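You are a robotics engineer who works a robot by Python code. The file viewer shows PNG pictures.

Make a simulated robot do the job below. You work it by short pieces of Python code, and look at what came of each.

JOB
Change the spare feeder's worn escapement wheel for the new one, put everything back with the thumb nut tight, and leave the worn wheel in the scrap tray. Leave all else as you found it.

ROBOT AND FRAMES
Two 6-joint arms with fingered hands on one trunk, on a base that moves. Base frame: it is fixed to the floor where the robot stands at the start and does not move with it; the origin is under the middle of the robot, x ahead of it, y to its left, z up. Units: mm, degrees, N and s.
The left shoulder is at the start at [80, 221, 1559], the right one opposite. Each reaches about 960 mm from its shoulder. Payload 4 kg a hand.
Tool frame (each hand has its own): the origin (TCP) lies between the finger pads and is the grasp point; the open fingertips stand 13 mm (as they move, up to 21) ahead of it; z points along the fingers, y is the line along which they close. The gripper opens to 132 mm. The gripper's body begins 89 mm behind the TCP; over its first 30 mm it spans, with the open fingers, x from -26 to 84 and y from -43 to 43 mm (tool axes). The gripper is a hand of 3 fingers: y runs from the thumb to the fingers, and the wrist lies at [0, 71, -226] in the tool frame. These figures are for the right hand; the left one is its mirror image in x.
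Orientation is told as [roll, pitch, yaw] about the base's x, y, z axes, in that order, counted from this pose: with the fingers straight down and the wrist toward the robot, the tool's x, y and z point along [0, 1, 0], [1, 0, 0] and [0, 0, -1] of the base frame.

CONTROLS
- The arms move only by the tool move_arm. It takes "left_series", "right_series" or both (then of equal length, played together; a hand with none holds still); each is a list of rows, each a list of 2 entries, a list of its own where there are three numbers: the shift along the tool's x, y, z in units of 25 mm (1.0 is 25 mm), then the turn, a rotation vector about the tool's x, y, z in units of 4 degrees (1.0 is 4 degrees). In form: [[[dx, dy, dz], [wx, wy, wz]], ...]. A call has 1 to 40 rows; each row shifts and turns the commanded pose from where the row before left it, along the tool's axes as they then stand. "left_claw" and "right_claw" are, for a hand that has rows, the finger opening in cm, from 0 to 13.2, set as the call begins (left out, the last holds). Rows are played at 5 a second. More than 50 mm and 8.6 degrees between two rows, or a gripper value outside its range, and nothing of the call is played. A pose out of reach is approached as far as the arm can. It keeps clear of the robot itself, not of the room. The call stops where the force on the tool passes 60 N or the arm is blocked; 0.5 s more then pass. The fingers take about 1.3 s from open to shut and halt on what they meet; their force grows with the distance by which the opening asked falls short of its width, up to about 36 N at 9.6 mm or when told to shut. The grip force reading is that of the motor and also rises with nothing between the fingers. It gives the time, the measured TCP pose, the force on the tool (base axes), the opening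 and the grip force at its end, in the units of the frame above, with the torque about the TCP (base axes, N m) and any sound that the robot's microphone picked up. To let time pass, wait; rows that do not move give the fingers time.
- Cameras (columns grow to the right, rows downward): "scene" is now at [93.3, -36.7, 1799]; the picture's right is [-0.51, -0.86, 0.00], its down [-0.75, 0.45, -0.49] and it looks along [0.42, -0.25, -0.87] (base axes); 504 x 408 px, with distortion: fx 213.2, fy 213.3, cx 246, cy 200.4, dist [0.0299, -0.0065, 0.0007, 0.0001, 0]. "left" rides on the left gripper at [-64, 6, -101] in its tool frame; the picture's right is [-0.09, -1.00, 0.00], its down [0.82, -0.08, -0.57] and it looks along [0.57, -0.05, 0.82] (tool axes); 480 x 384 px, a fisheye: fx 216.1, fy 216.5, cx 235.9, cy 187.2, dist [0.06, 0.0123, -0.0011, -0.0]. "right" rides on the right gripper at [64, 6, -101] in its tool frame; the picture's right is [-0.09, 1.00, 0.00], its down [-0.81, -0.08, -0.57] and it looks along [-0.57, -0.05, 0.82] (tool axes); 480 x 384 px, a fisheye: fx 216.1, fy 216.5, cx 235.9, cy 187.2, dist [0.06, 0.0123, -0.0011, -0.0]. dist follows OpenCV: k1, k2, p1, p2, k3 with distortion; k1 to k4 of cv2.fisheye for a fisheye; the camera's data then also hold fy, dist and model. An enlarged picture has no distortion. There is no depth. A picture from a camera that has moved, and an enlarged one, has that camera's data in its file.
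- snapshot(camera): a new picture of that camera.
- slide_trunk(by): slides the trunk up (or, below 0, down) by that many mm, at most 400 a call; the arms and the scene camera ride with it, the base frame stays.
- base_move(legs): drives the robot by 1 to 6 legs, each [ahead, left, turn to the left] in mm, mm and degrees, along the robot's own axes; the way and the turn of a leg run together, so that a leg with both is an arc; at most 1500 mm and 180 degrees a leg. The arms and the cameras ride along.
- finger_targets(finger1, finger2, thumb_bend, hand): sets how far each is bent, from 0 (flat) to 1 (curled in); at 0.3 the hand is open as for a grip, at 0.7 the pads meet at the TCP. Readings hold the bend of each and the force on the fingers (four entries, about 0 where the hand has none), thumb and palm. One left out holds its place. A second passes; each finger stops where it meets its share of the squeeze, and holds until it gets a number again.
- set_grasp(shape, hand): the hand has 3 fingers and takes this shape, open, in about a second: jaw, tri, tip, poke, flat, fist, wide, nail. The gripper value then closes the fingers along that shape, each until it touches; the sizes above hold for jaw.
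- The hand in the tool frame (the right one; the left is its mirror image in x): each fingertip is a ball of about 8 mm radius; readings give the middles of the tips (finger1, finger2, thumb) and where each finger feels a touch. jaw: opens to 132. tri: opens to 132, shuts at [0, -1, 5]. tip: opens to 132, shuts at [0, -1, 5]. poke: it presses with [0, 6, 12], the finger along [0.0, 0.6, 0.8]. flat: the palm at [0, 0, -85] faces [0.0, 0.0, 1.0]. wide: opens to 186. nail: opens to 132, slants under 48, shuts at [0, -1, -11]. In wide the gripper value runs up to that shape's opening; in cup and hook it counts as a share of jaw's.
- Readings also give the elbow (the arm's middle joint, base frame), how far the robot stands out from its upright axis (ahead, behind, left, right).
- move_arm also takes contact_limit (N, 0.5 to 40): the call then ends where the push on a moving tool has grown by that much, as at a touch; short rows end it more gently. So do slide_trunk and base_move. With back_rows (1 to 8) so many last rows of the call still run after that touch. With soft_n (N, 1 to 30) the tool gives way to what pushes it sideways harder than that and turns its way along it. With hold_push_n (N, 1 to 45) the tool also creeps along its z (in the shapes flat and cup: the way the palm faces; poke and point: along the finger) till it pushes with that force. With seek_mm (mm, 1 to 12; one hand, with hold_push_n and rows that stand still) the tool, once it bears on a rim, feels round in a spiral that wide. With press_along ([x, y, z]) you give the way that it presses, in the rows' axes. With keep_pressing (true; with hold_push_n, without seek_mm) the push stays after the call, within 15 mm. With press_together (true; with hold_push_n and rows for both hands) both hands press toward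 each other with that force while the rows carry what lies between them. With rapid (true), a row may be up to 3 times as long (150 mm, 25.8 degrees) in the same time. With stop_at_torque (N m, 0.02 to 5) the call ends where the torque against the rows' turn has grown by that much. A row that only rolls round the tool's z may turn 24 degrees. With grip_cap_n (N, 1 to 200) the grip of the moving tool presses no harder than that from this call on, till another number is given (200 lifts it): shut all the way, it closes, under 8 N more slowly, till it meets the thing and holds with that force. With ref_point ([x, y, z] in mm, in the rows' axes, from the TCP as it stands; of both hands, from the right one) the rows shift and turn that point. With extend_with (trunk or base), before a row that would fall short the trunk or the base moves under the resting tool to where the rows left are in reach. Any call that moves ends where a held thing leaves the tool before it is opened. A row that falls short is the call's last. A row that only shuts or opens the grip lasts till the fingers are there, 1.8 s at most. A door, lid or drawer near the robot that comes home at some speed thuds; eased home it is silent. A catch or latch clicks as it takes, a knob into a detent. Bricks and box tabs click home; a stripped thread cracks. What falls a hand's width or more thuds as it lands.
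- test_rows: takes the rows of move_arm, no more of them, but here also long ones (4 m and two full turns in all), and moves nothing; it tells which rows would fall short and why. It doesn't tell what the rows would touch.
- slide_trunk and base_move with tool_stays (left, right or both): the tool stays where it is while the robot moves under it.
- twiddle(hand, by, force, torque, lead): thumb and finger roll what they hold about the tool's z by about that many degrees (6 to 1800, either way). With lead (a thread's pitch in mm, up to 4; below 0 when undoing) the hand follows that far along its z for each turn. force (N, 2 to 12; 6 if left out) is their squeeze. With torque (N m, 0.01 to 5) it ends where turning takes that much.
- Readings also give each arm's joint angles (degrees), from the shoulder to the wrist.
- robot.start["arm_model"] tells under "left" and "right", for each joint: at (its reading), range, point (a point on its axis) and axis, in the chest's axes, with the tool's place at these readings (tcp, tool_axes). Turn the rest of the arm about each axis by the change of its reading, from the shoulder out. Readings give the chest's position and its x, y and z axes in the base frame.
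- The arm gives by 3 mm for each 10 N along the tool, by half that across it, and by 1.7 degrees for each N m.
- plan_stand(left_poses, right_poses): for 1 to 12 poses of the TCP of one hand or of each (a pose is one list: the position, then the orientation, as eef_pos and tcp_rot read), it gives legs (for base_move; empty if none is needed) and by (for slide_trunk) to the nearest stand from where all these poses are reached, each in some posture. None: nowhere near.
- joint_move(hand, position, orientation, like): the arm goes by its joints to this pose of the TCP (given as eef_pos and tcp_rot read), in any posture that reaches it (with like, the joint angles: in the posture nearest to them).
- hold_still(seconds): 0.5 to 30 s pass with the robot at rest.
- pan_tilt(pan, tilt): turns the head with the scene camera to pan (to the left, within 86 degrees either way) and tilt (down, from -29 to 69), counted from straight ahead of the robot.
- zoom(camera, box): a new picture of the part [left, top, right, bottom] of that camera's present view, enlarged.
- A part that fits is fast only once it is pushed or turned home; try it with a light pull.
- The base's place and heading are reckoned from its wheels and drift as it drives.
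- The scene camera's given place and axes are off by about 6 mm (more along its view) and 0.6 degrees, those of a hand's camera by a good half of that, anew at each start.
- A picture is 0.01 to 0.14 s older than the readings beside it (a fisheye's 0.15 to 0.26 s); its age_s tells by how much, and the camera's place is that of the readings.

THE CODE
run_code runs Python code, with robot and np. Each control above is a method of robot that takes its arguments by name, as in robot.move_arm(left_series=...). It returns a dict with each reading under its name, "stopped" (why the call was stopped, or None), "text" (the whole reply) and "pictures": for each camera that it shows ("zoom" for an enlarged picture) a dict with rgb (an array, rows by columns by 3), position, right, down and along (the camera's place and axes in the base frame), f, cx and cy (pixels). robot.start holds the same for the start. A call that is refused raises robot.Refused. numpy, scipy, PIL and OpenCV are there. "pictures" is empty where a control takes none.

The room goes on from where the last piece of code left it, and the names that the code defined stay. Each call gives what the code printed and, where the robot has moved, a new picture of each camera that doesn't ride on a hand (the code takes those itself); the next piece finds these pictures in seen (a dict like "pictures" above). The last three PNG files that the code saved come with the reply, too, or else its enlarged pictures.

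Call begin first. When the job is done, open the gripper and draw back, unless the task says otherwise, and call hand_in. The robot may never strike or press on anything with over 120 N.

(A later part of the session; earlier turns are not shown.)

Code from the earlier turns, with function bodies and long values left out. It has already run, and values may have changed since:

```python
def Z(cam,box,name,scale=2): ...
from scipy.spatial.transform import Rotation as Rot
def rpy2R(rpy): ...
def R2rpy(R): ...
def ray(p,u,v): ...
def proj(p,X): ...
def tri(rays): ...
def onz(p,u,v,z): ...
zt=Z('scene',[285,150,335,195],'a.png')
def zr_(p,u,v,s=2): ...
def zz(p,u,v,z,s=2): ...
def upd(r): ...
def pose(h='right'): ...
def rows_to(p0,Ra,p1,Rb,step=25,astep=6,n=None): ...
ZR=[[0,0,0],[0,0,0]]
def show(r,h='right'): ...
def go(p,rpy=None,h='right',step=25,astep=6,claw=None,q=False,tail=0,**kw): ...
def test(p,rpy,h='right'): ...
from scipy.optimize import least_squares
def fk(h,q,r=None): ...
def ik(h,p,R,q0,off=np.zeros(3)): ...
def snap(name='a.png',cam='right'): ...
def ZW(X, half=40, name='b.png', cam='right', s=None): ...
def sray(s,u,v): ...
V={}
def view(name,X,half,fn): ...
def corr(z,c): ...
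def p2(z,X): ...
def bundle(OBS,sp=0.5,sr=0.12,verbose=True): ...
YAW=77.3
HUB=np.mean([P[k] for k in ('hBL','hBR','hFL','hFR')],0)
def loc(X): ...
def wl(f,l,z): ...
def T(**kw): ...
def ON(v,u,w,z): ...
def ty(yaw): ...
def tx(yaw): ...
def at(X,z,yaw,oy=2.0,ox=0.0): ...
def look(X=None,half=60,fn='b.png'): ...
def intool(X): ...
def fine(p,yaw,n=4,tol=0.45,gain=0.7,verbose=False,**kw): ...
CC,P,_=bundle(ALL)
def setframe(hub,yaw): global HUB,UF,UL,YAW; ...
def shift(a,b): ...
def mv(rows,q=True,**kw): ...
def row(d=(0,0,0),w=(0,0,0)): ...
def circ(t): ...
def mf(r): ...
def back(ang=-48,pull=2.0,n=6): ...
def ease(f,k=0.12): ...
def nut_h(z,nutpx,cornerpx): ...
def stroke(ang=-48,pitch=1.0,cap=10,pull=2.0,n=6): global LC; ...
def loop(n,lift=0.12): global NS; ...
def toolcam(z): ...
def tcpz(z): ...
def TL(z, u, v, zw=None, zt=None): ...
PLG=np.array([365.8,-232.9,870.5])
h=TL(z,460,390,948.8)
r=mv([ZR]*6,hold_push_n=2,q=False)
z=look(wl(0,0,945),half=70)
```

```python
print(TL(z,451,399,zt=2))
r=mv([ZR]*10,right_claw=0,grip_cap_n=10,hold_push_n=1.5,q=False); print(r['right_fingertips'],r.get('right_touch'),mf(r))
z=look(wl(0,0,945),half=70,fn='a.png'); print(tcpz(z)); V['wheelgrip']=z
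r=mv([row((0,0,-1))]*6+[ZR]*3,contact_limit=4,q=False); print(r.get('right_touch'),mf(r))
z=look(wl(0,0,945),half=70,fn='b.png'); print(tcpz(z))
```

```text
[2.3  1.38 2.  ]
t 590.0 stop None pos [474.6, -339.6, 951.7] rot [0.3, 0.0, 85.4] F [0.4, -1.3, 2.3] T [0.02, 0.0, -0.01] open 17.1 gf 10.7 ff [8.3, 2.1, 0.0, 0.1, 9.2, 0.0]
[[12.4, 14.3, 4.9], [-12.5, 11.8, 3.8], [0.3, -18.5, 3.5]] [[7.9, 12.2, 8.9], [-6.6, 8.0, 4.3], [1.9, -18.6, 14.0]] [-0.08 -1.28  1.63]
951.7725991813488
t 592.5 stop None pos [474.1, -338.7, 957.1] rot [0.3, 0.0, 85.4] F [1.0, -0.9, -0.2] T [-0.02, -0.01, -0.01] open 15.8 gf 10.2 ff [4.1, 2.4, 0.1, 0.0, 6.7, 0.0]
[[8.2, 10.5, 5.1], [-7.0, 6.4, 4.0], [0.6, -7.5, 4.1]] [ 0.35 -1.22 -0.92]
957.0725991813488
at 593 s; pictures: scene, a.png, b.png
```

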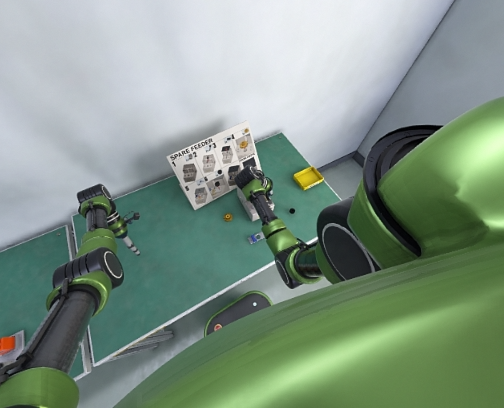

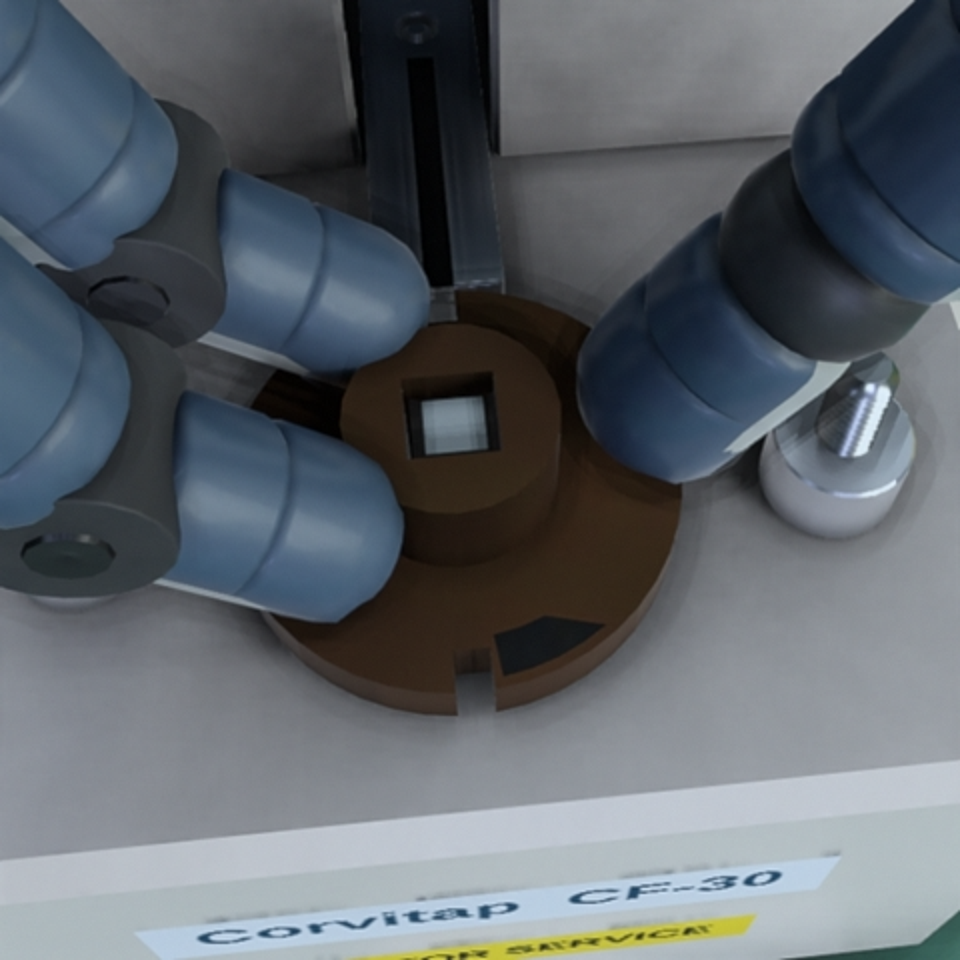

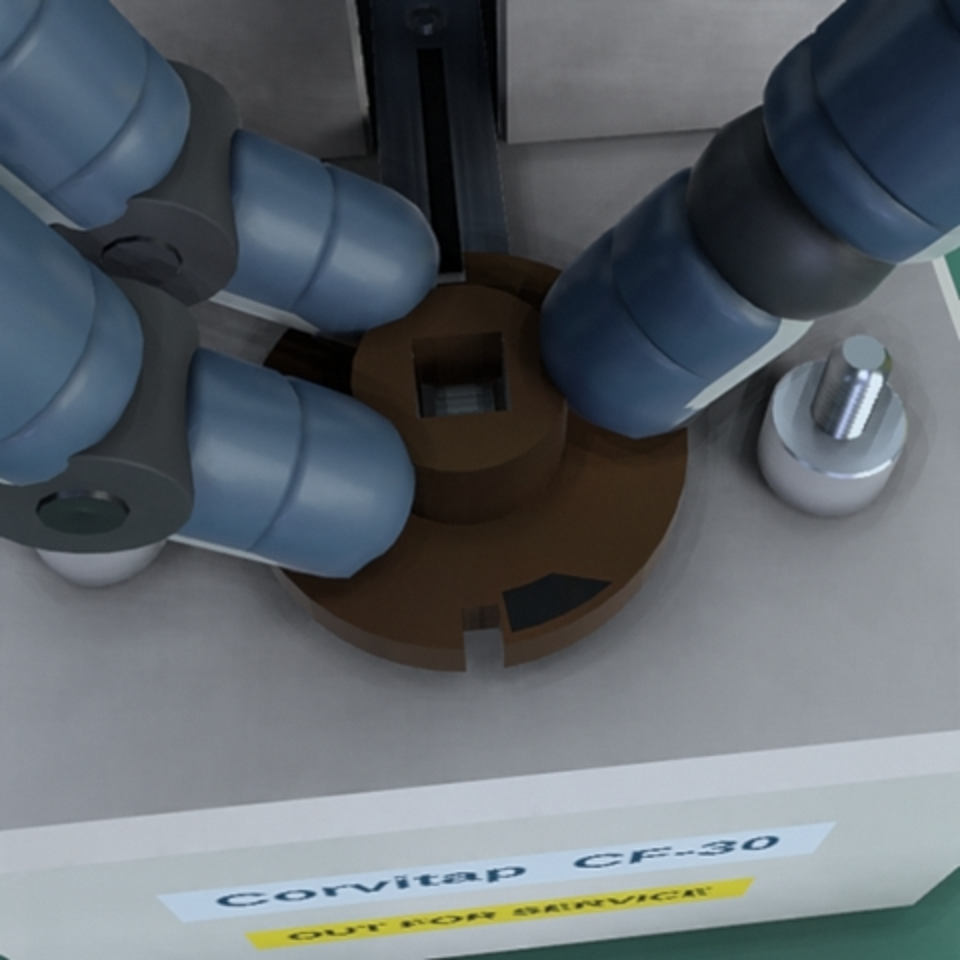

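```python
r=mv([row((0,0,-1))]*12+[ZR]*3,contact_limit=3,q=False); print(r.get('right_touch'),mf(r))
z=look(wl(0,0,950),half=70,fn='a.png'); print(tcpz(z))
if not r['stopped']:
    r=mv([row((0,0,-3))]*10+[ZR]*3,contact_limit=3,q=False); print(r.get('right_touch'),mf(r))
    z=look(wl(0,0,965),half=70,fn='b.png'); print(tcpz(z))
```

```text
t 596.2 stop None pos [475.2, -338.7, 969.3] rot [0.3, 0.0, 85.4] F [0.5, 0.3, -1.2] T [-0.01, 0.0, 0.0] open 15.0 gf 10.2 ff [5.1, 2.9, 0.0, 0.1, 6.7, 0.0]
[[8.1, 10.5, 4.7], [-5.9, 6.6, 4.5], [0.6, -7.0, 4.1]] [-0.05 -0.04 -1.07]
969.4725991813489
t 599.5 stop None pos [474.0, -337.7, 1000.1] rot [0.3, 0.0, 85.4] F [-0.2, -0.1, -1.5] T [0.0, 0.01, 0.0] open 15.0 gf 10.1 ff [5.0, 2.9, 0.0, 0.0, 6.7, 0.0]
[[7.4, 9.7, 4.5], [-6.9, 7.4, 4.0], [1.0, -7.5, 4.1]] [-0.1  -0.09 -0.72]
1000.5225991813488
at 600 s; pictures: scene, a.png, b.png
```

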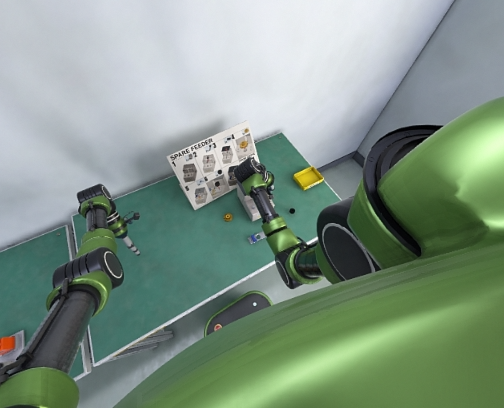

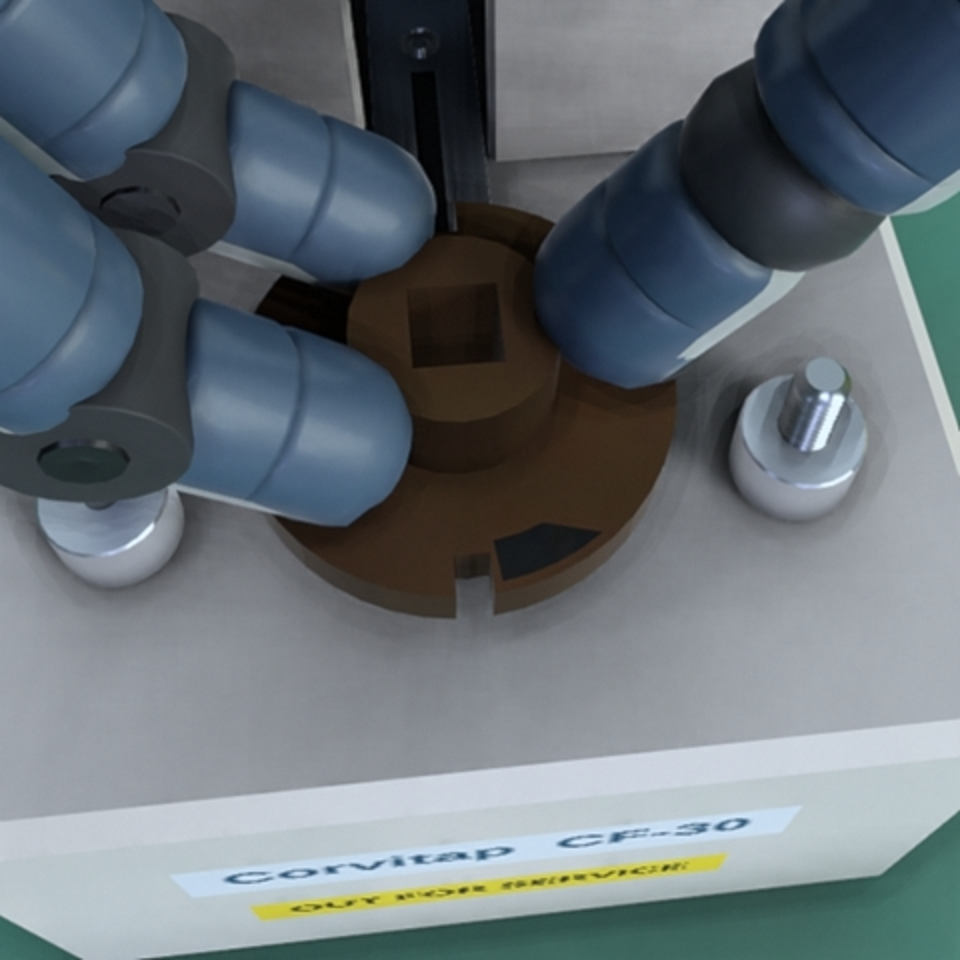

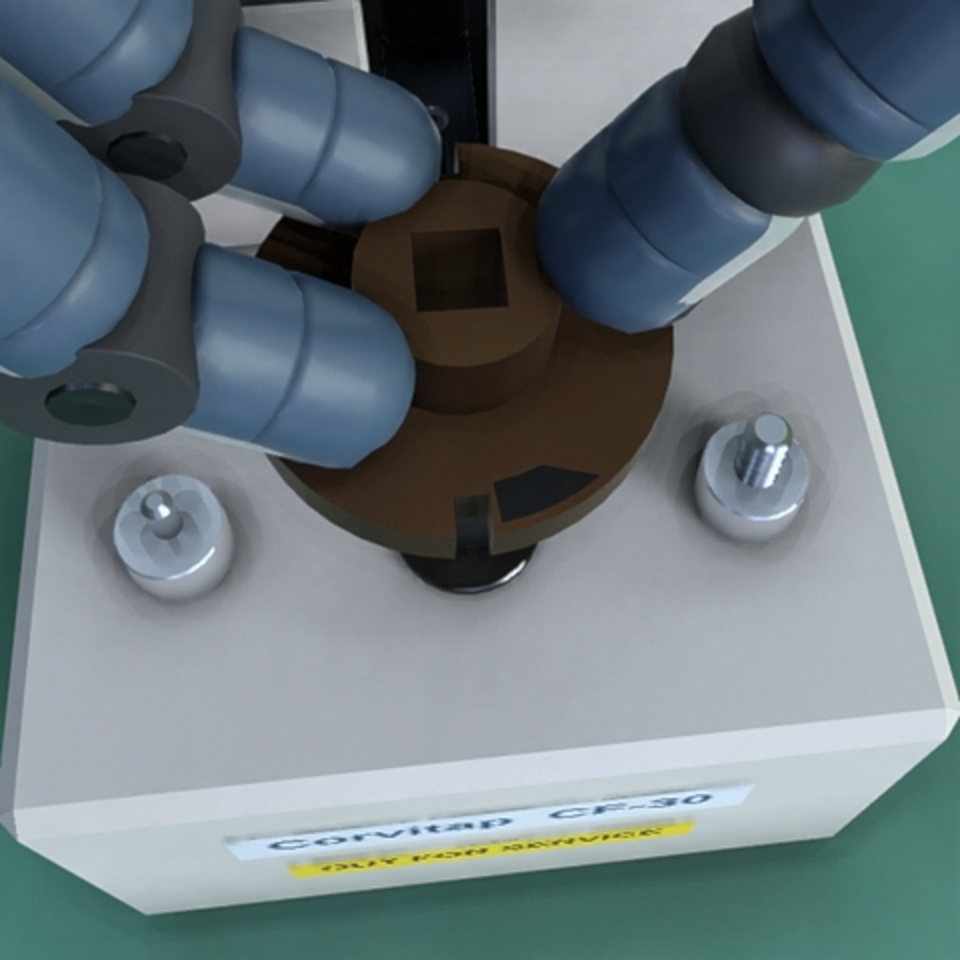

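```python
V['wheelup']=z
tc=[zz(zt,*uv,884) for uv in [(230,405),(565,250),(768,472),(420,645)]]; print(np.array(tc)); TC=np.mean(tc,0); print(TC)
go([440,-400,1005],[0,0,YAW],step=10,q=True)
print(test([450,-650,960],[0,0,85]).split('\n')[0])
go([440,-560,990],[0,0,85],step=12,q=True)
go([440,-650,960],[0,0,85],step=12,tail=2)
z=look([500,-660,870],half=100); V['tray']=z
```

```text
[[ 545.13 -604.68  884.  ]
 [ 540.09 -725.01  884.  ]
 [ 447.14 -723.49  884.  ]
 [ 451.26 -600.27  884.  ]]
[ 495.91 -663.36  884.  ]
every row is in reach
t 607.8 stop None pos [439.1, -649.3, 957.7] rot [-0.1, -0.1, 84.9] F [-0.5, 0.9, -0.7] T [-0.03, 0.0, -0.01] open 13.7 gf 10.0 ff [4.8, 3.0, 0.0, 0.0, 5.9, 0.0]
at 608 s; pictures: scene, b.png
```

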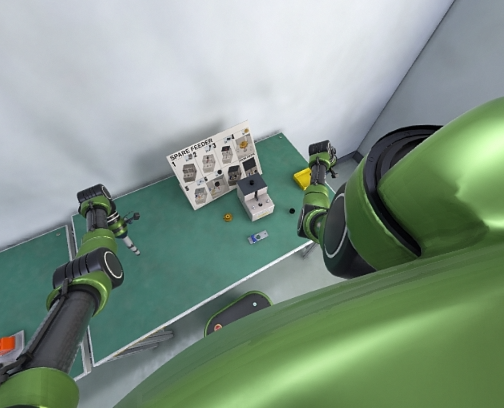

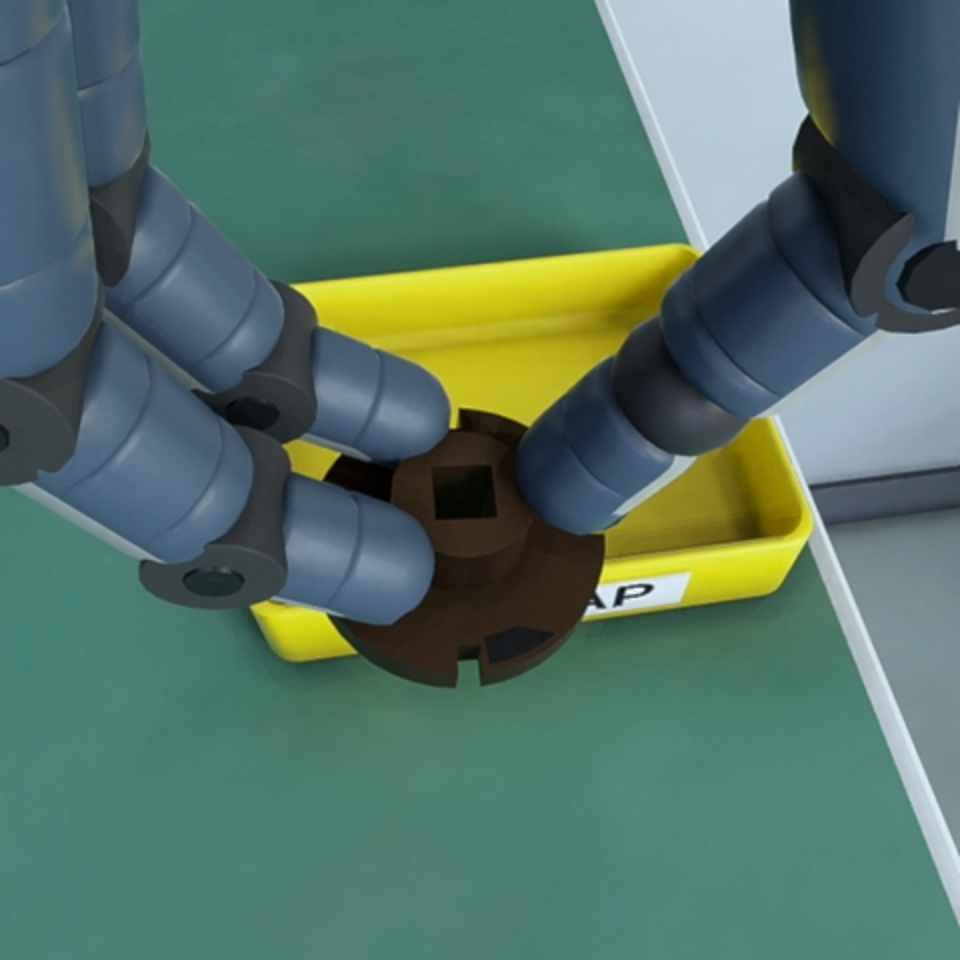

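```python
print(tri([zr_(corr(z,CC),690,243),zr_(zt,565,250)]),tri([zr_(corr(z,CC),812,535),zr_(zt,768,472)]))
for zq in (880,884): print(ON(z,690,243,zq),ON(z,812,535,zq),ON(z,252,605,zq))
print(ON(z,285,661,850),ON(z,775,592,850))
```

```text
(array([ 538.49, -723.36,  892.69]), [4.15, 4.15]) (array([ 452.85, -728.61,  881.31]), [4.63, 4.63])
[ 555.37 -734.1   880.  ] [ 458.34 -731.75  880.  ] [ 464.42 -605.98  880.  ]
[ 551.34 -732.05  884.  ] [ 456.45 -729.76  884.  ] [ 462.4  -606.76  884.  ]
[ 463.24 -607.49  850.  ] [ 458.66 -731.13  850.  ]
at 608 s; pictures: none, as the robot has not moved
```

```python
print(test([507,-673,872],[0,0,87]).split('\n')[0])
go([507,-673,925],[0,0,87],step=10,tail=2)
z=look([507,-669,870],half=130,fn='a.png')
r=mv([row((0,0,4))]*10+[row((0,0,1))]*20,contact_limit=2.0,q=False); print(r.get('right_touch'))
z=look([507,-669,870],half=130,fn='b.png')
```

```text
right hand would fall short: row 3 (row 3: the arm is stretched; short by 29.0 mm and 0.0 degrees; the last pose is in reach with the trunk moved by -150.0 mm; with extend_with the robot looks for a place from which the rows are in reach)
t 611.2 stop None pos [508.6, -676.2, 925.5] rot [0.0, -0.1, 86.8] F [0.4, 0.8, -1.0] T [0.0, -0.02, 0.01] open 13.8 gf 10.0 ff [4.9, 3.1, 0.0, 0.0, 6.3, 0.0]
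t 613.1 stop None pos [506.9, -674.1, 914.2] rot [0.0, -0.1, 86.9] F [-0.2, -0.5, -0.1] T [0.01, -0.01, 0.01] open 13.8 gf 9.7 ff [4.9, 3.0, 0.0, 0.1, 6.1, 0.0]
[[8.1, 9.0, 5.0], [-6.7, 5.6, 4.5], [1.2, -9.1, 5.7]]
at 614 s; pictures: scene, a.png, b.png
```

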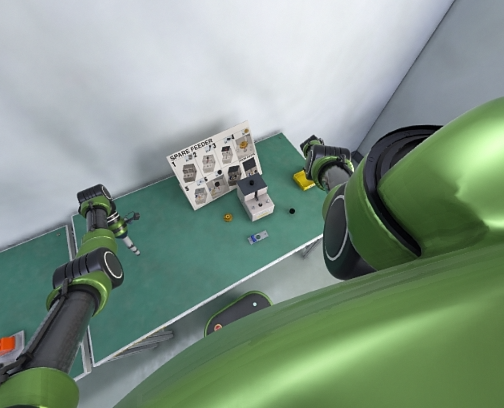

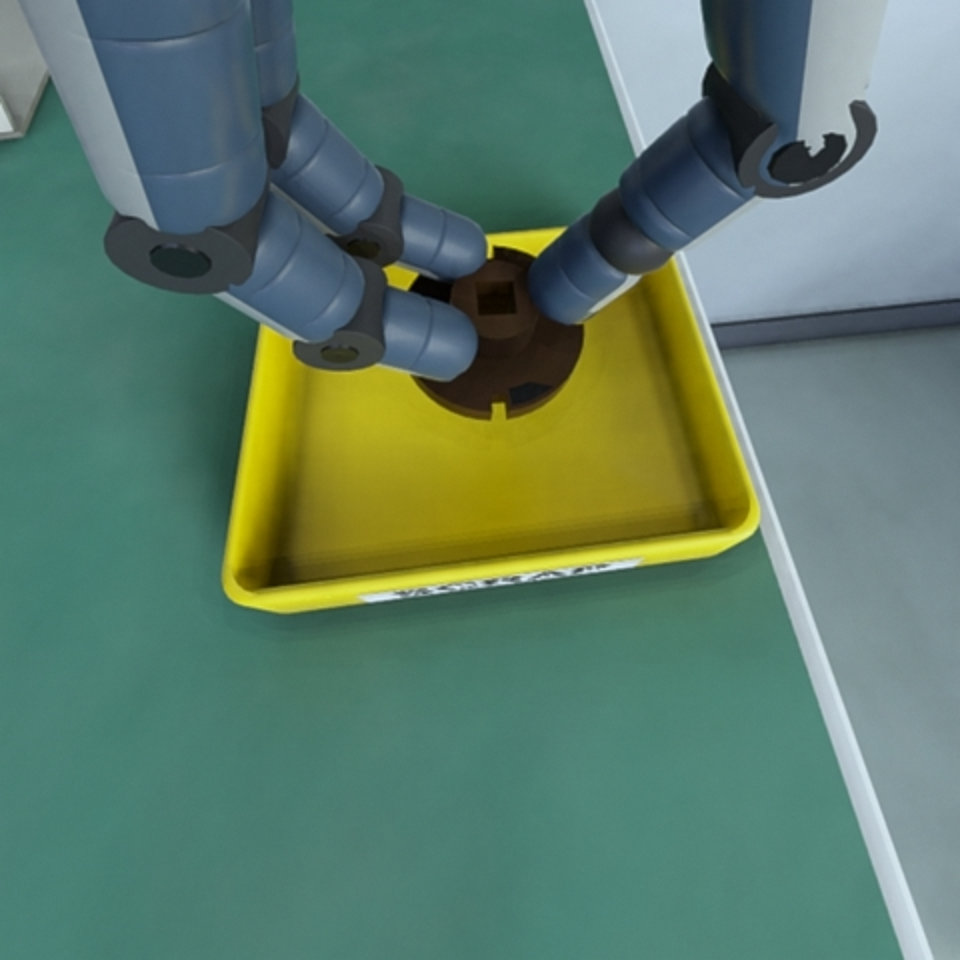

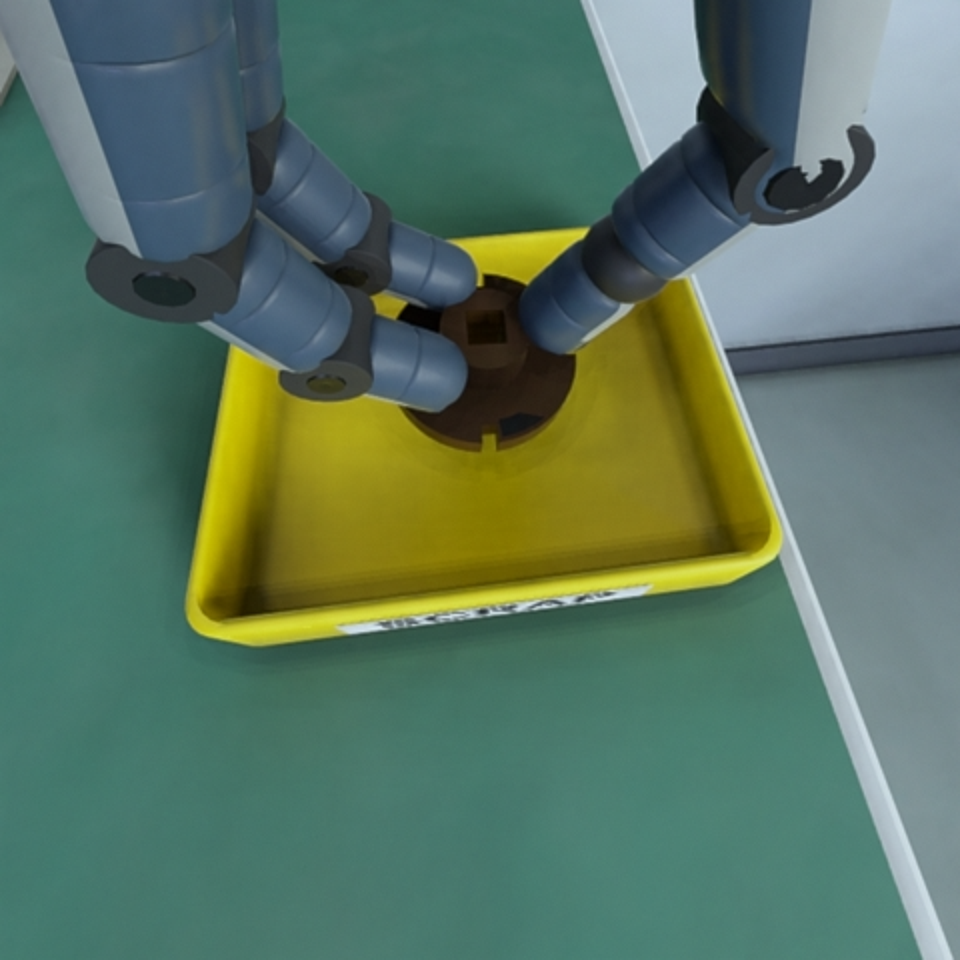

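```python
go([505,-673,950],[0,0,87],step=8,tail=2)
r=upd(robot.slide_trunk(by=-60,contact_limit=4)); show(r); print(r['left_eef_pos'])
r=mv([row((0,0,1))]*26,contact_limit=2.0,q=False); print(r.get('right_touch'))
z=look([507,-669,870],half=130,fn='b.png')
```

```text
t 615.3 stop None pos [503.8, -672.2, 951.1] rot [0.2, -0.1, 86.8] F [0.0, -0.2, -0.7] T [0.02, 0.03, 0.02] open 13.7 gf 9.7 ff [4.7, 3.1, 0.1, 0.0, 6.1, 0.0]
t 619.6 stop None pos [503.1, -672.9, 891.2] rot [0.2, -0.1, 86.8] F [-0.3, 0.2, -0.8] T [-0.03, -0.03, 0.04] open 13.7 gf 10.0 ff [4.7, 3.1, 0.0, 0.0, 6.0, 0.0]
[600.4, 220.3, 903.6]
t 623.7 stop stopped in row 18 (right hand): the force on the tool changed by as much as was asked; the commanded pose now lies on the row's line, as far along as the tool got pos [503.7, -672.0, 875.8] rot [0.2, -0.1, 86.8] F [-0.2, -0.6, 1.2] T [-0.04, 0.03, 0.0] open 13.8 gf 10.0 ff [5.7, 3.4, 0.0, 0.0, 8.1, 0.0]
[[8.8, 8.9, 4.6], [-7.0, 7.0, 4.3], [1.1, -7.9, 3.7]]
at 624 s; pictures: scene, b.png
```

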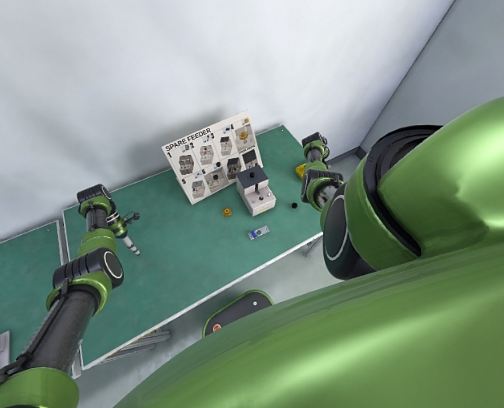

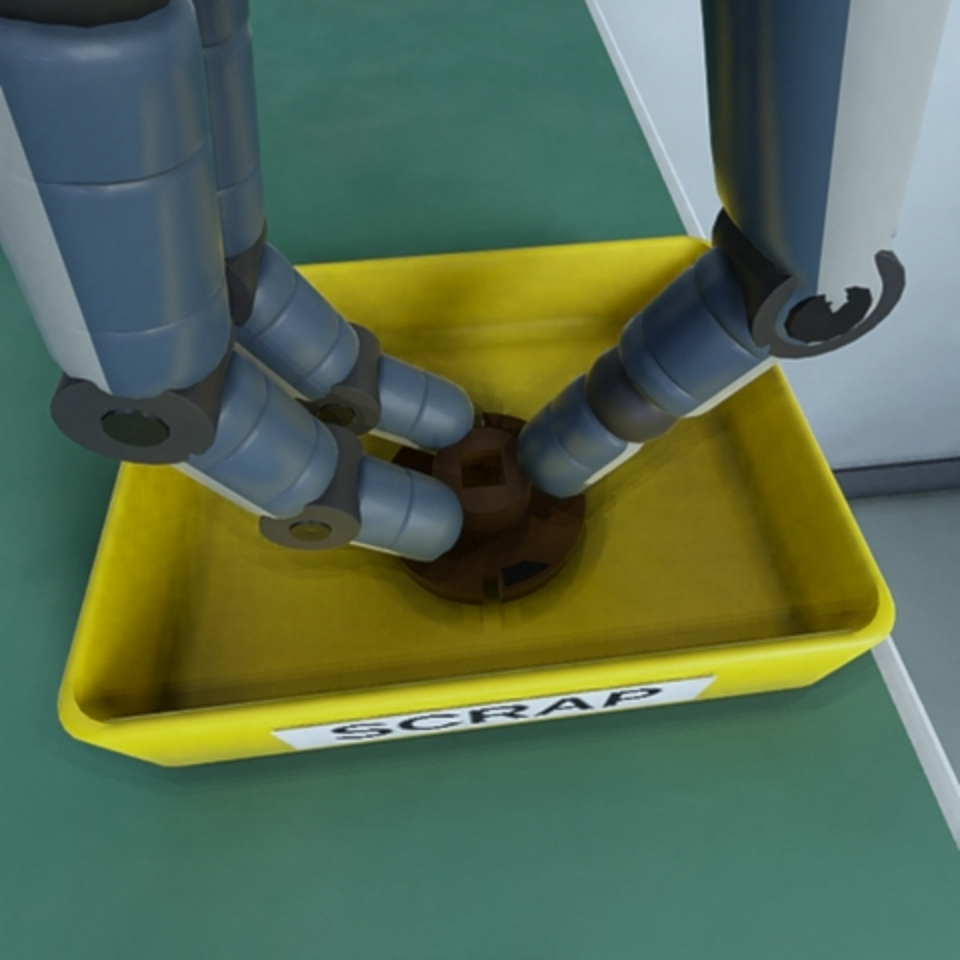

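```python
r=mv([ZR]*6,right_claw=2.6,q=False)
r=mv([row((0,0,-6))]*8+[ZR],contact_limit=4,q=False)
r=upd(robot.slide_trunk(by=60)); show(r)
z=look([507,-669,870],half=90,fn='a.png')
go([430,-520,1020],[0,0,YAW],q=True,claw=13)
go([410,-335,1020],[0,0,YAW],q=True,tail=2)
z=look(wl(0,0,940),half=55,fn='b.png'); V['M']=z
go([480,-335,1030],[0,0,YAW],q=True,tail=2)
z=look(wl(0,0,940),half=58,fn='c.png'); V['N']=z
```

```text
t 626.4 stop None pos [503.3, -672.2, 876.0] rot [0.0, -0.2, 86.8] F [-0.6, 0.4, -0.8] T [-0.01, -0.02, 0.01] open 25.3 gf 0.2 ff [0.0, 0.1, 0.0, 0.1, 0.0, 0.1]
t 629.6 stop None pos [504.6, -673.8, 923.1] rot [0.0, -0.2, 86.8] F [0.2, -0.3, 0.0] T [0.0, -0.02, 0.04] open 25.3 gf 0.0 ff [0.0, 0.0, 0.1, 0.0, 0.0, 0.0]
t 631.0 stop None pos [503.7, -673.1, 983.6] rot [0.1, -0.1, 86.9] F [-0.2, 0.1, 0.5] T [-0.01, 0.01, 0.02] open 25.3 gf 0.0 ff [0.1, 0.0, 0.0, 0.0, 0.0, 0.0]
at 639 s; pictures: scene, a.png, b.png, c.png
```

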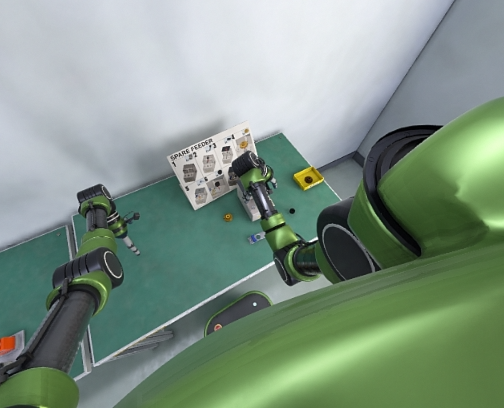

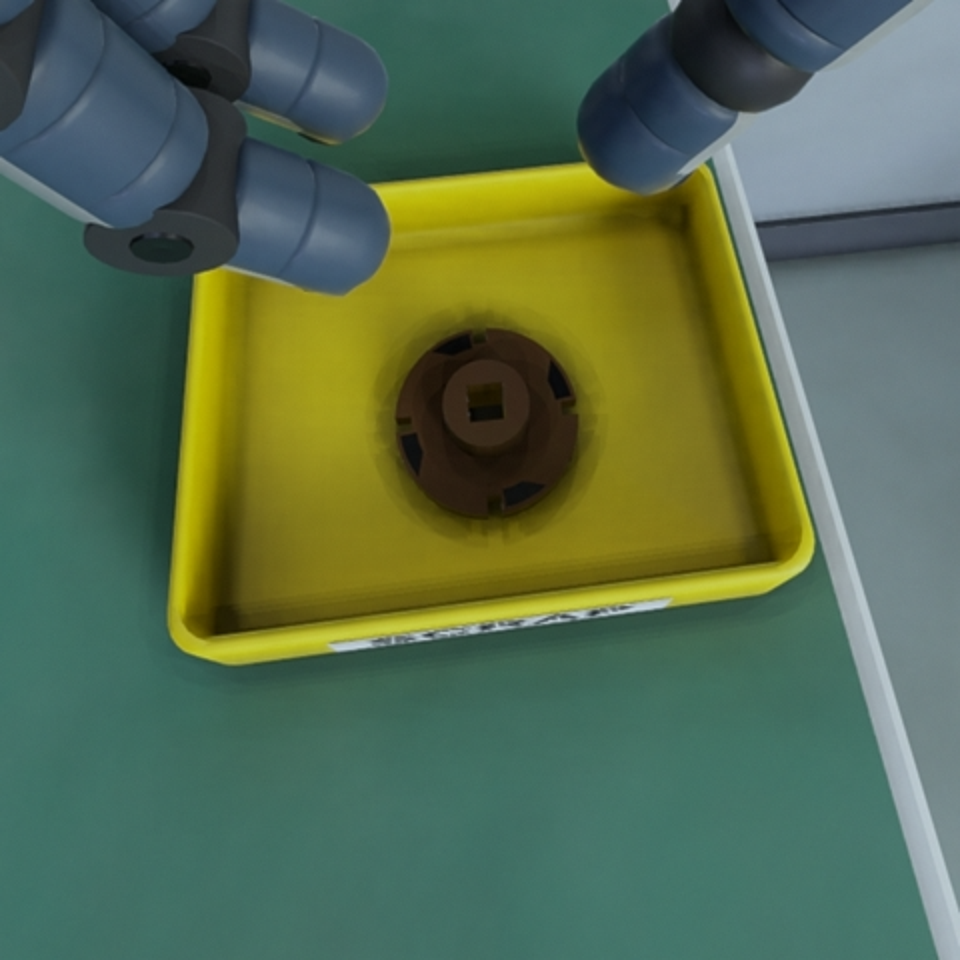

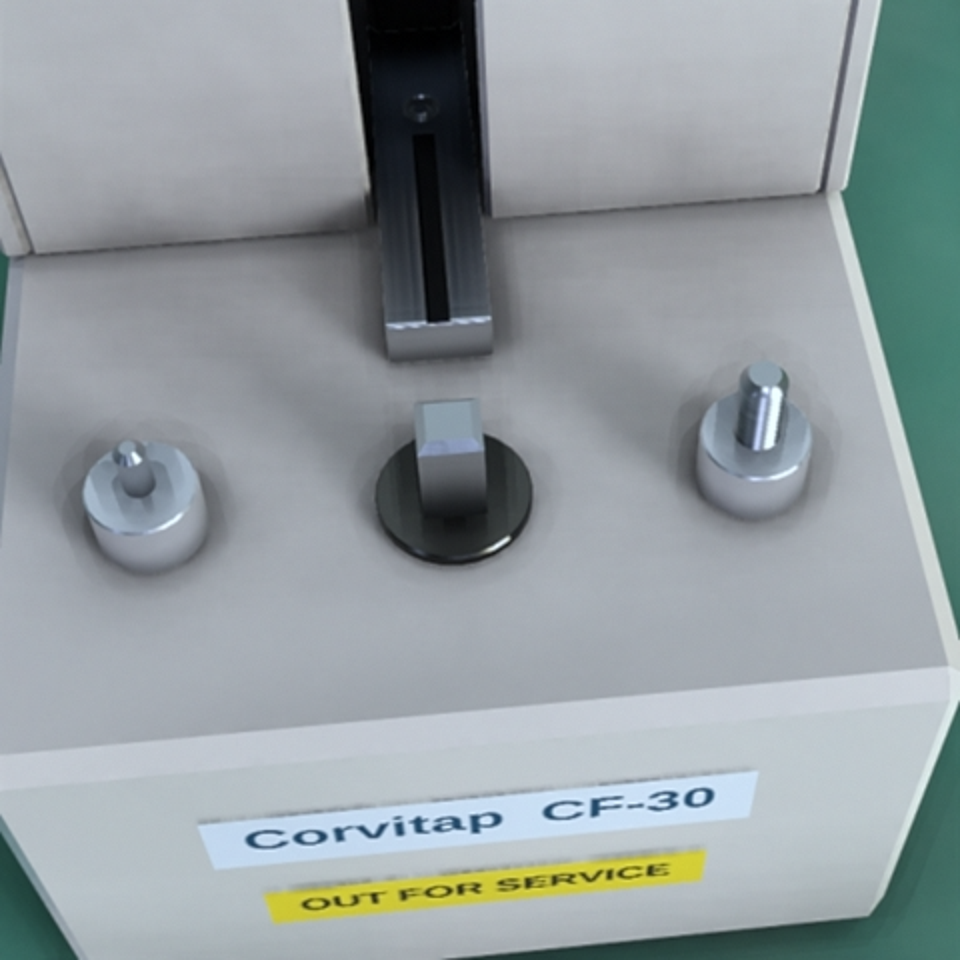

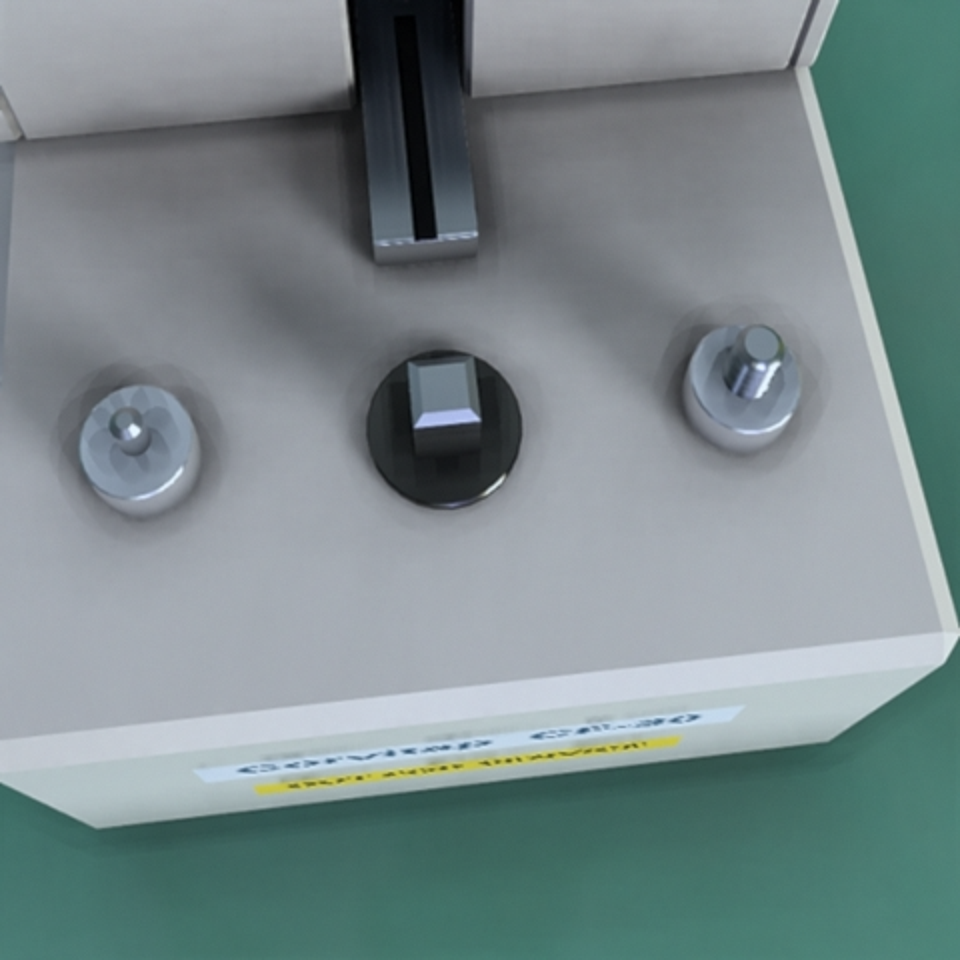

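```python
for nm,kw in dict(shaft=dict(M=(449,421),N=(443,386)),pin=dict(M=(128,449),N=(124,416)),stud=dict(M=(765,373),N=(763,343)),soL=dict(M=(139,487),N=(136,442)),soR=dict(M=(756,438),N=(741,380)),wallL=dict(M=(34,253),N=(25,138)),wallR=dict(M=(820,193),N=(790,70)),sFL=dict(M=(418,457),N=(413,429)),sFR=dict(M=(484,452),N=(481,422))).items():
    X,e=T(**kw); print(nm,X,loc(X),e)
print(test([470,-190,1020],[0,0,100]).split('\n')[0], test([500,-185,930],[0,0,100]).split('\n')[0])
go([465,-195,1020],[0,0,100],q=True,claw=4.0)
go([490,-185,935],[0,0,100],step=12,contact_limit=4,tail=2)
z=look([525,-184,862],half=50,fn='a.png'); V['O']=z
s=snap('b.png')
```

```text
shaft [ 471.06 -334.23  948.94] [ -0.96   1.4  948.94] [0.16, 0.16]
pin [ 474.62 -296.56  947.63] [ -0.43  39.23 947.63] [0.16, 0.16]
stud [ 467.83 -371.5   953.88] [ -1.18 -36.01 953.88] [0.1, 0.1]
soL [ 473.24 -296.78  941.66] [ -1.78  38.9  941.66] [0.05, 0.05]
soR [ 467.89 -371.27  940.8 ] [ -1.15 -35.78 940.8 ] [0.26, 0.26]
wallL [ 521.54 -282.78  933.01] [ 45.24  56.73 933.01] [0.12, 0.12]
wallR [ 512.19 -392.24  934.34] [ 44.69 -53.13 934.34] [0.07, 0.07]
sFL [ 466.82 -329.94  948.55] [ -5.53   5.34 948.55] [0.19, 0.19]
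sFR [ 466.24 -337.78  948.46] [ -5.48  -2.52 948.46] [0.03, 0.03]
every row is in reach every row is in reach
t 644.3 stop None pos [489.0, -185.7, 933.8] rot [0.3, 0.0, 100.2] F [0.0, -0.8, -0.3] T [0.04, 0.05, -0.01] open 40.2 gf 0.0 ff [0.0, 0.1, 0.0, 0.0, 0.0, 0.0]
at 645 s; pictures: scene, a.png, b.png
```

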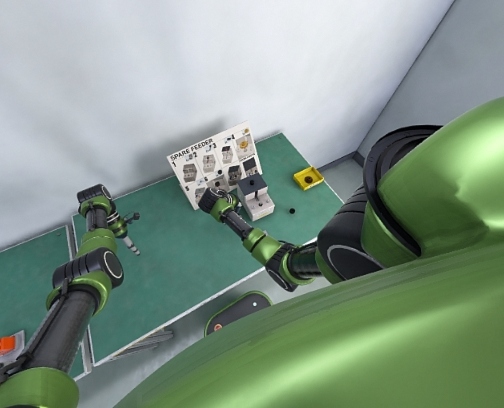

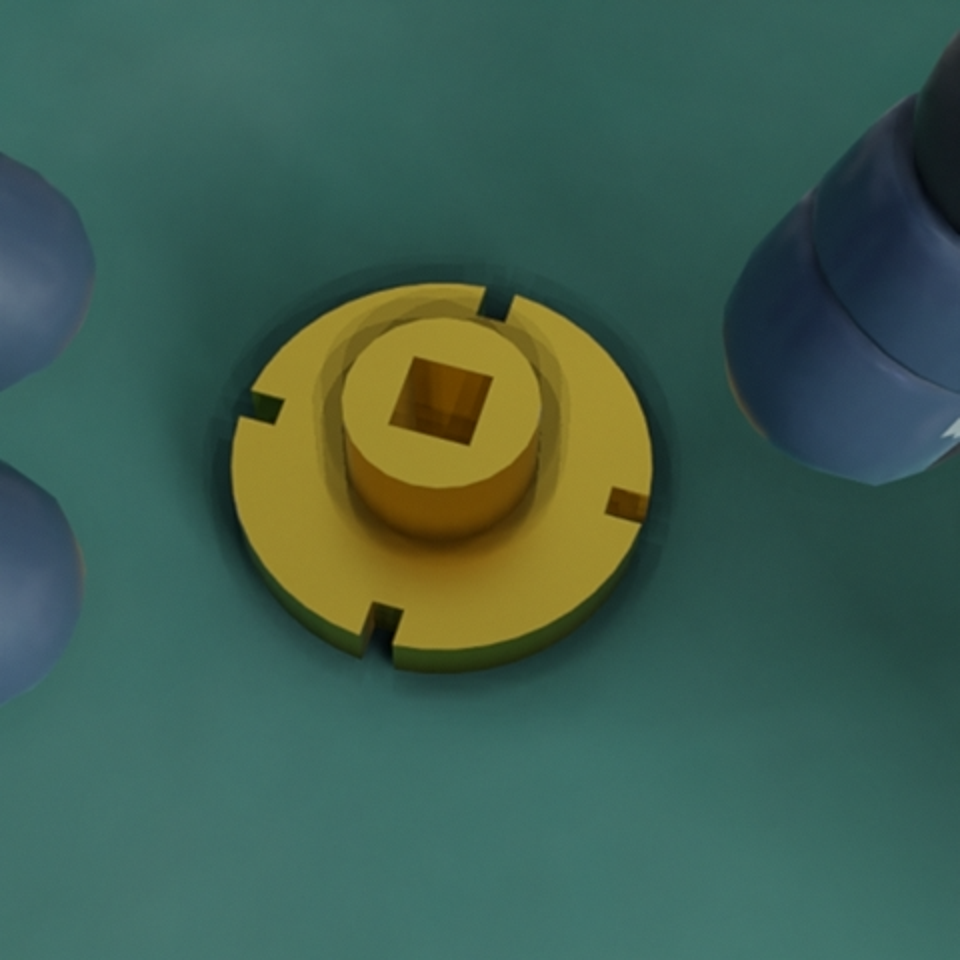

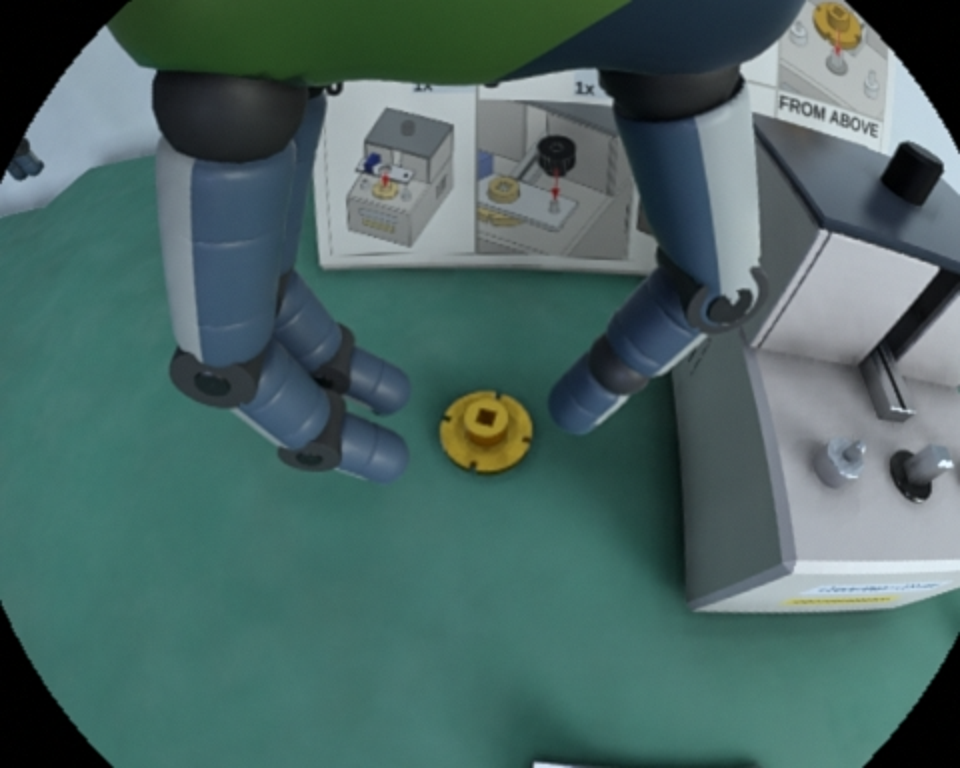

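```python
def ang(a,b): d=a-b; return np.degrees(np.arctan2(d[1],d[0]))
sq=[ON(z,*uv,867) for uv in [(414,356),(494,377),(470,446),(388,423)]]
print(np.mean(sq,0),[np.linalg.norm(sq[i]-sq[i-1]) for i in range(4)],ang(sq[0],sq[1]),ang(sq[3],sq[2]),ang(sq[0],sq[3])+90,ang(sq[1],sq[2])+90)
n=[ON(z,*uv,855) for uv in [(280,411),(608,500),(493,318),(388,605)]]
print(np.mean(n,0),ang(n[0],n[1]),ang(n[2],n[3])+90, np.linalg.norm(n[0]-n[1]))
print('hub dia',np.linalg.norm(ON(z,342,402,867)-ON(z,541,402,867)))
```

```text
[ 526.25 -183.14  867.  ] [np.float64(8.3314333217192), np.float64(8.501367139460756), np.float64(8.432033763774063), np.float64(8.568025627740235)] 77.29358433790992 76.62174938646241 77.18624525444791 77.63647093788306
[ 526.91 -183.1   855.  ] 77.26449715262844 77.18014627162862 36.26593244952548
hub dia 19.945415836602084
at 645 s; pictures: none, as the robot has not moved
```

```python
NW=np.array([526.5,-183.1,867]); YW=77.2
print(test(at(NW,870,YW,oy=2.5),[0,0,YW]).split('\n')[0])
go(at(NW,925,YW,oy=2.5),[0,0,YW],q=True,claw=2.4,step=10,contact_limit=4)
go(at(NW,886,YW,oy=2.5),[0,0,YW],step=8,contact_limit=3,tail=2)
z=look(NW,half=60); print(tcpz(z))
```

```text
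every row is in reach
t 649.1 stop None pos [526.1, -184.8, 887.7] rot [-0.1, 0.0, 77.2] F [0.4, 0.6, 0.8] T [0.01, -0.01, -0.01] open 24.0 gf 0.2 ff [0.0, 0.1, 0.0, 0.0, 0.0, 0.0]
888.0461042967323
at 650 s; pictures: scene, b.png
```

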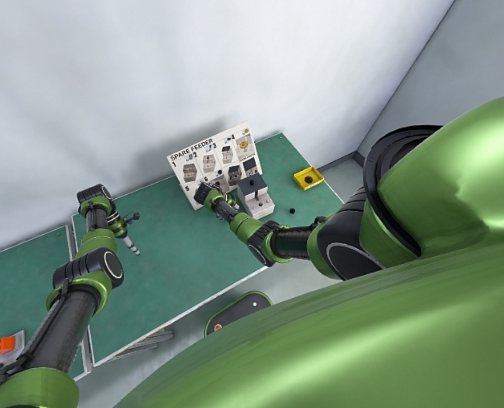

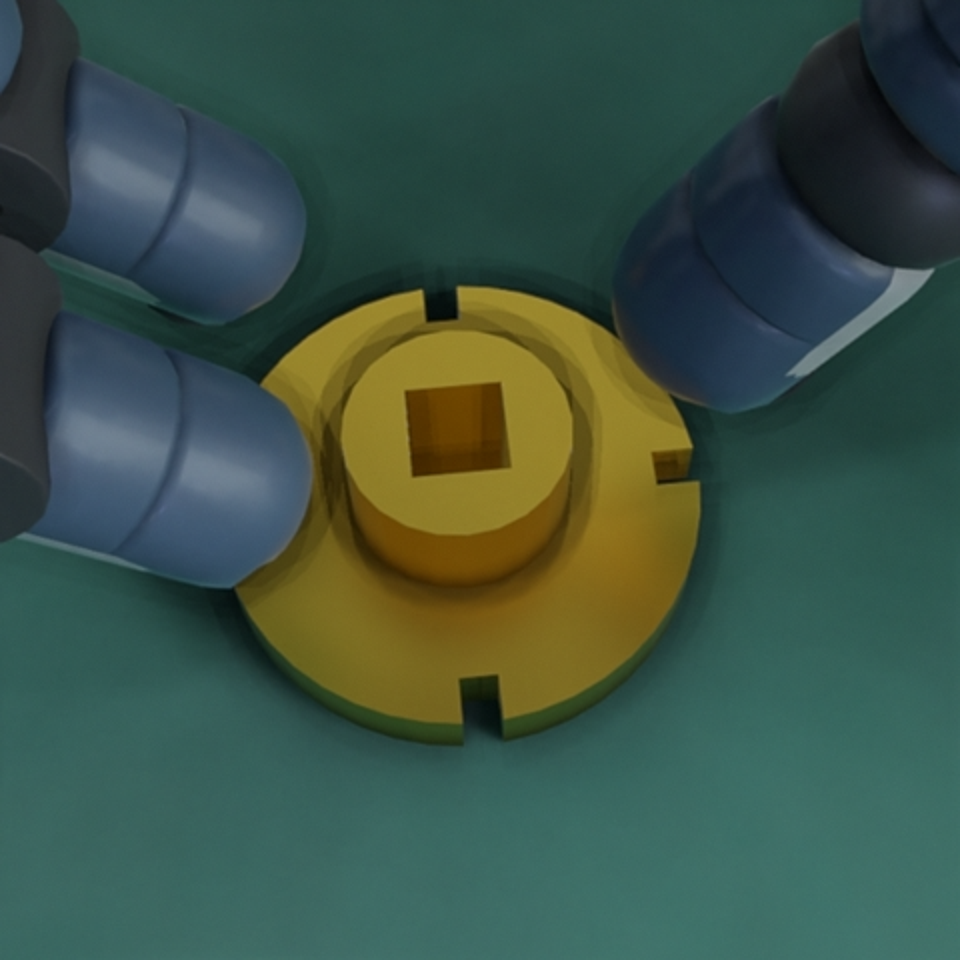

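```python
# wheel model in tool-like axes: x toward robot (image down), y left, z down; origin hub top centre
WM=dict(sBL=(-4.22,4.22,0),sBR=(-4.22,-4.22,0),sFR=(4.22,-4.22,0),sFL=(4.22,4.22,0),
 nFiL=(18,1.7,12),nFiR=(18,-1.7,12),nFoL=(21.93,1.7,12),nFoR=(21.93,-1.7,12),nFbL=(21.93,1.7,17),nFbR=(21.93,-1.7,17),
 nBiL=(-18,1.7,12),nBiR=(-18,-1.7,12),nBoL=(-21.93,1.7,12),nBoR=(-21.93,-1.7,12),
 nRiB=(-1.7,-18,12),nRiF=(1.7,-18,12),nRoB=(-1.7,-21.93,12),nRoF=(1.7,-21.93,12))
def fit(z,M,obs,x0=(0,0,10),tilt=None):
    c=toolcam(z); ks=list(obs); Xm=np.array([M[k] for k in ks],float); U=np.array([obs[k] for k in ks],float)
    def f(x):
        Rm=Rot.from_rotvec([x[4],x[5],x[3]],degrees=True)
        return np.r_[(p2(c,Rm.apply(Xm)+x[:3])-U).ravel(), x[4:6]/(tilt or 0.01)]
    s=least_squares(f,np.r_[x0,0,0,0]); sd=np.sqrt(np.diag(np.linalg.inv(s.jac.T@s.jac)))
    print('fit xyz',s.x[:3],'rz',round(s.x[3],2),'rx,ry',s.x[4:],'rms',round(float(np.sqrt(np.mean(s.fun[:-2]**2))),2),'sd',sd)
    return s.x
w=fit(z,WM,dict(sBL=(405,390),sBR=(501,381),sFR=(512,468),sFL=(412,477),nFiL=(459,679),nFiR=(498,675),nFoL=(462,723),nFoR=(502,719),nFbL=(464,745),nFbR=(503,741),nBiL=(427,322),nBiR=(459,319),nBoL=(423,289),nBoR=(457,286),nRiB=(652,452),nRiF=(658,483),nRoB=(693,448),nRoF=(700,480)))
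```

```text
fit xyz [ 0.35  0.72 19.86] rz -0.5 rx,ry [ 0. -0.] rms 1.83 sd [0.08 0.02 0.17 0.07 0.01 0.01]
at 650 s; pictures: none, as the robot has not moved
```

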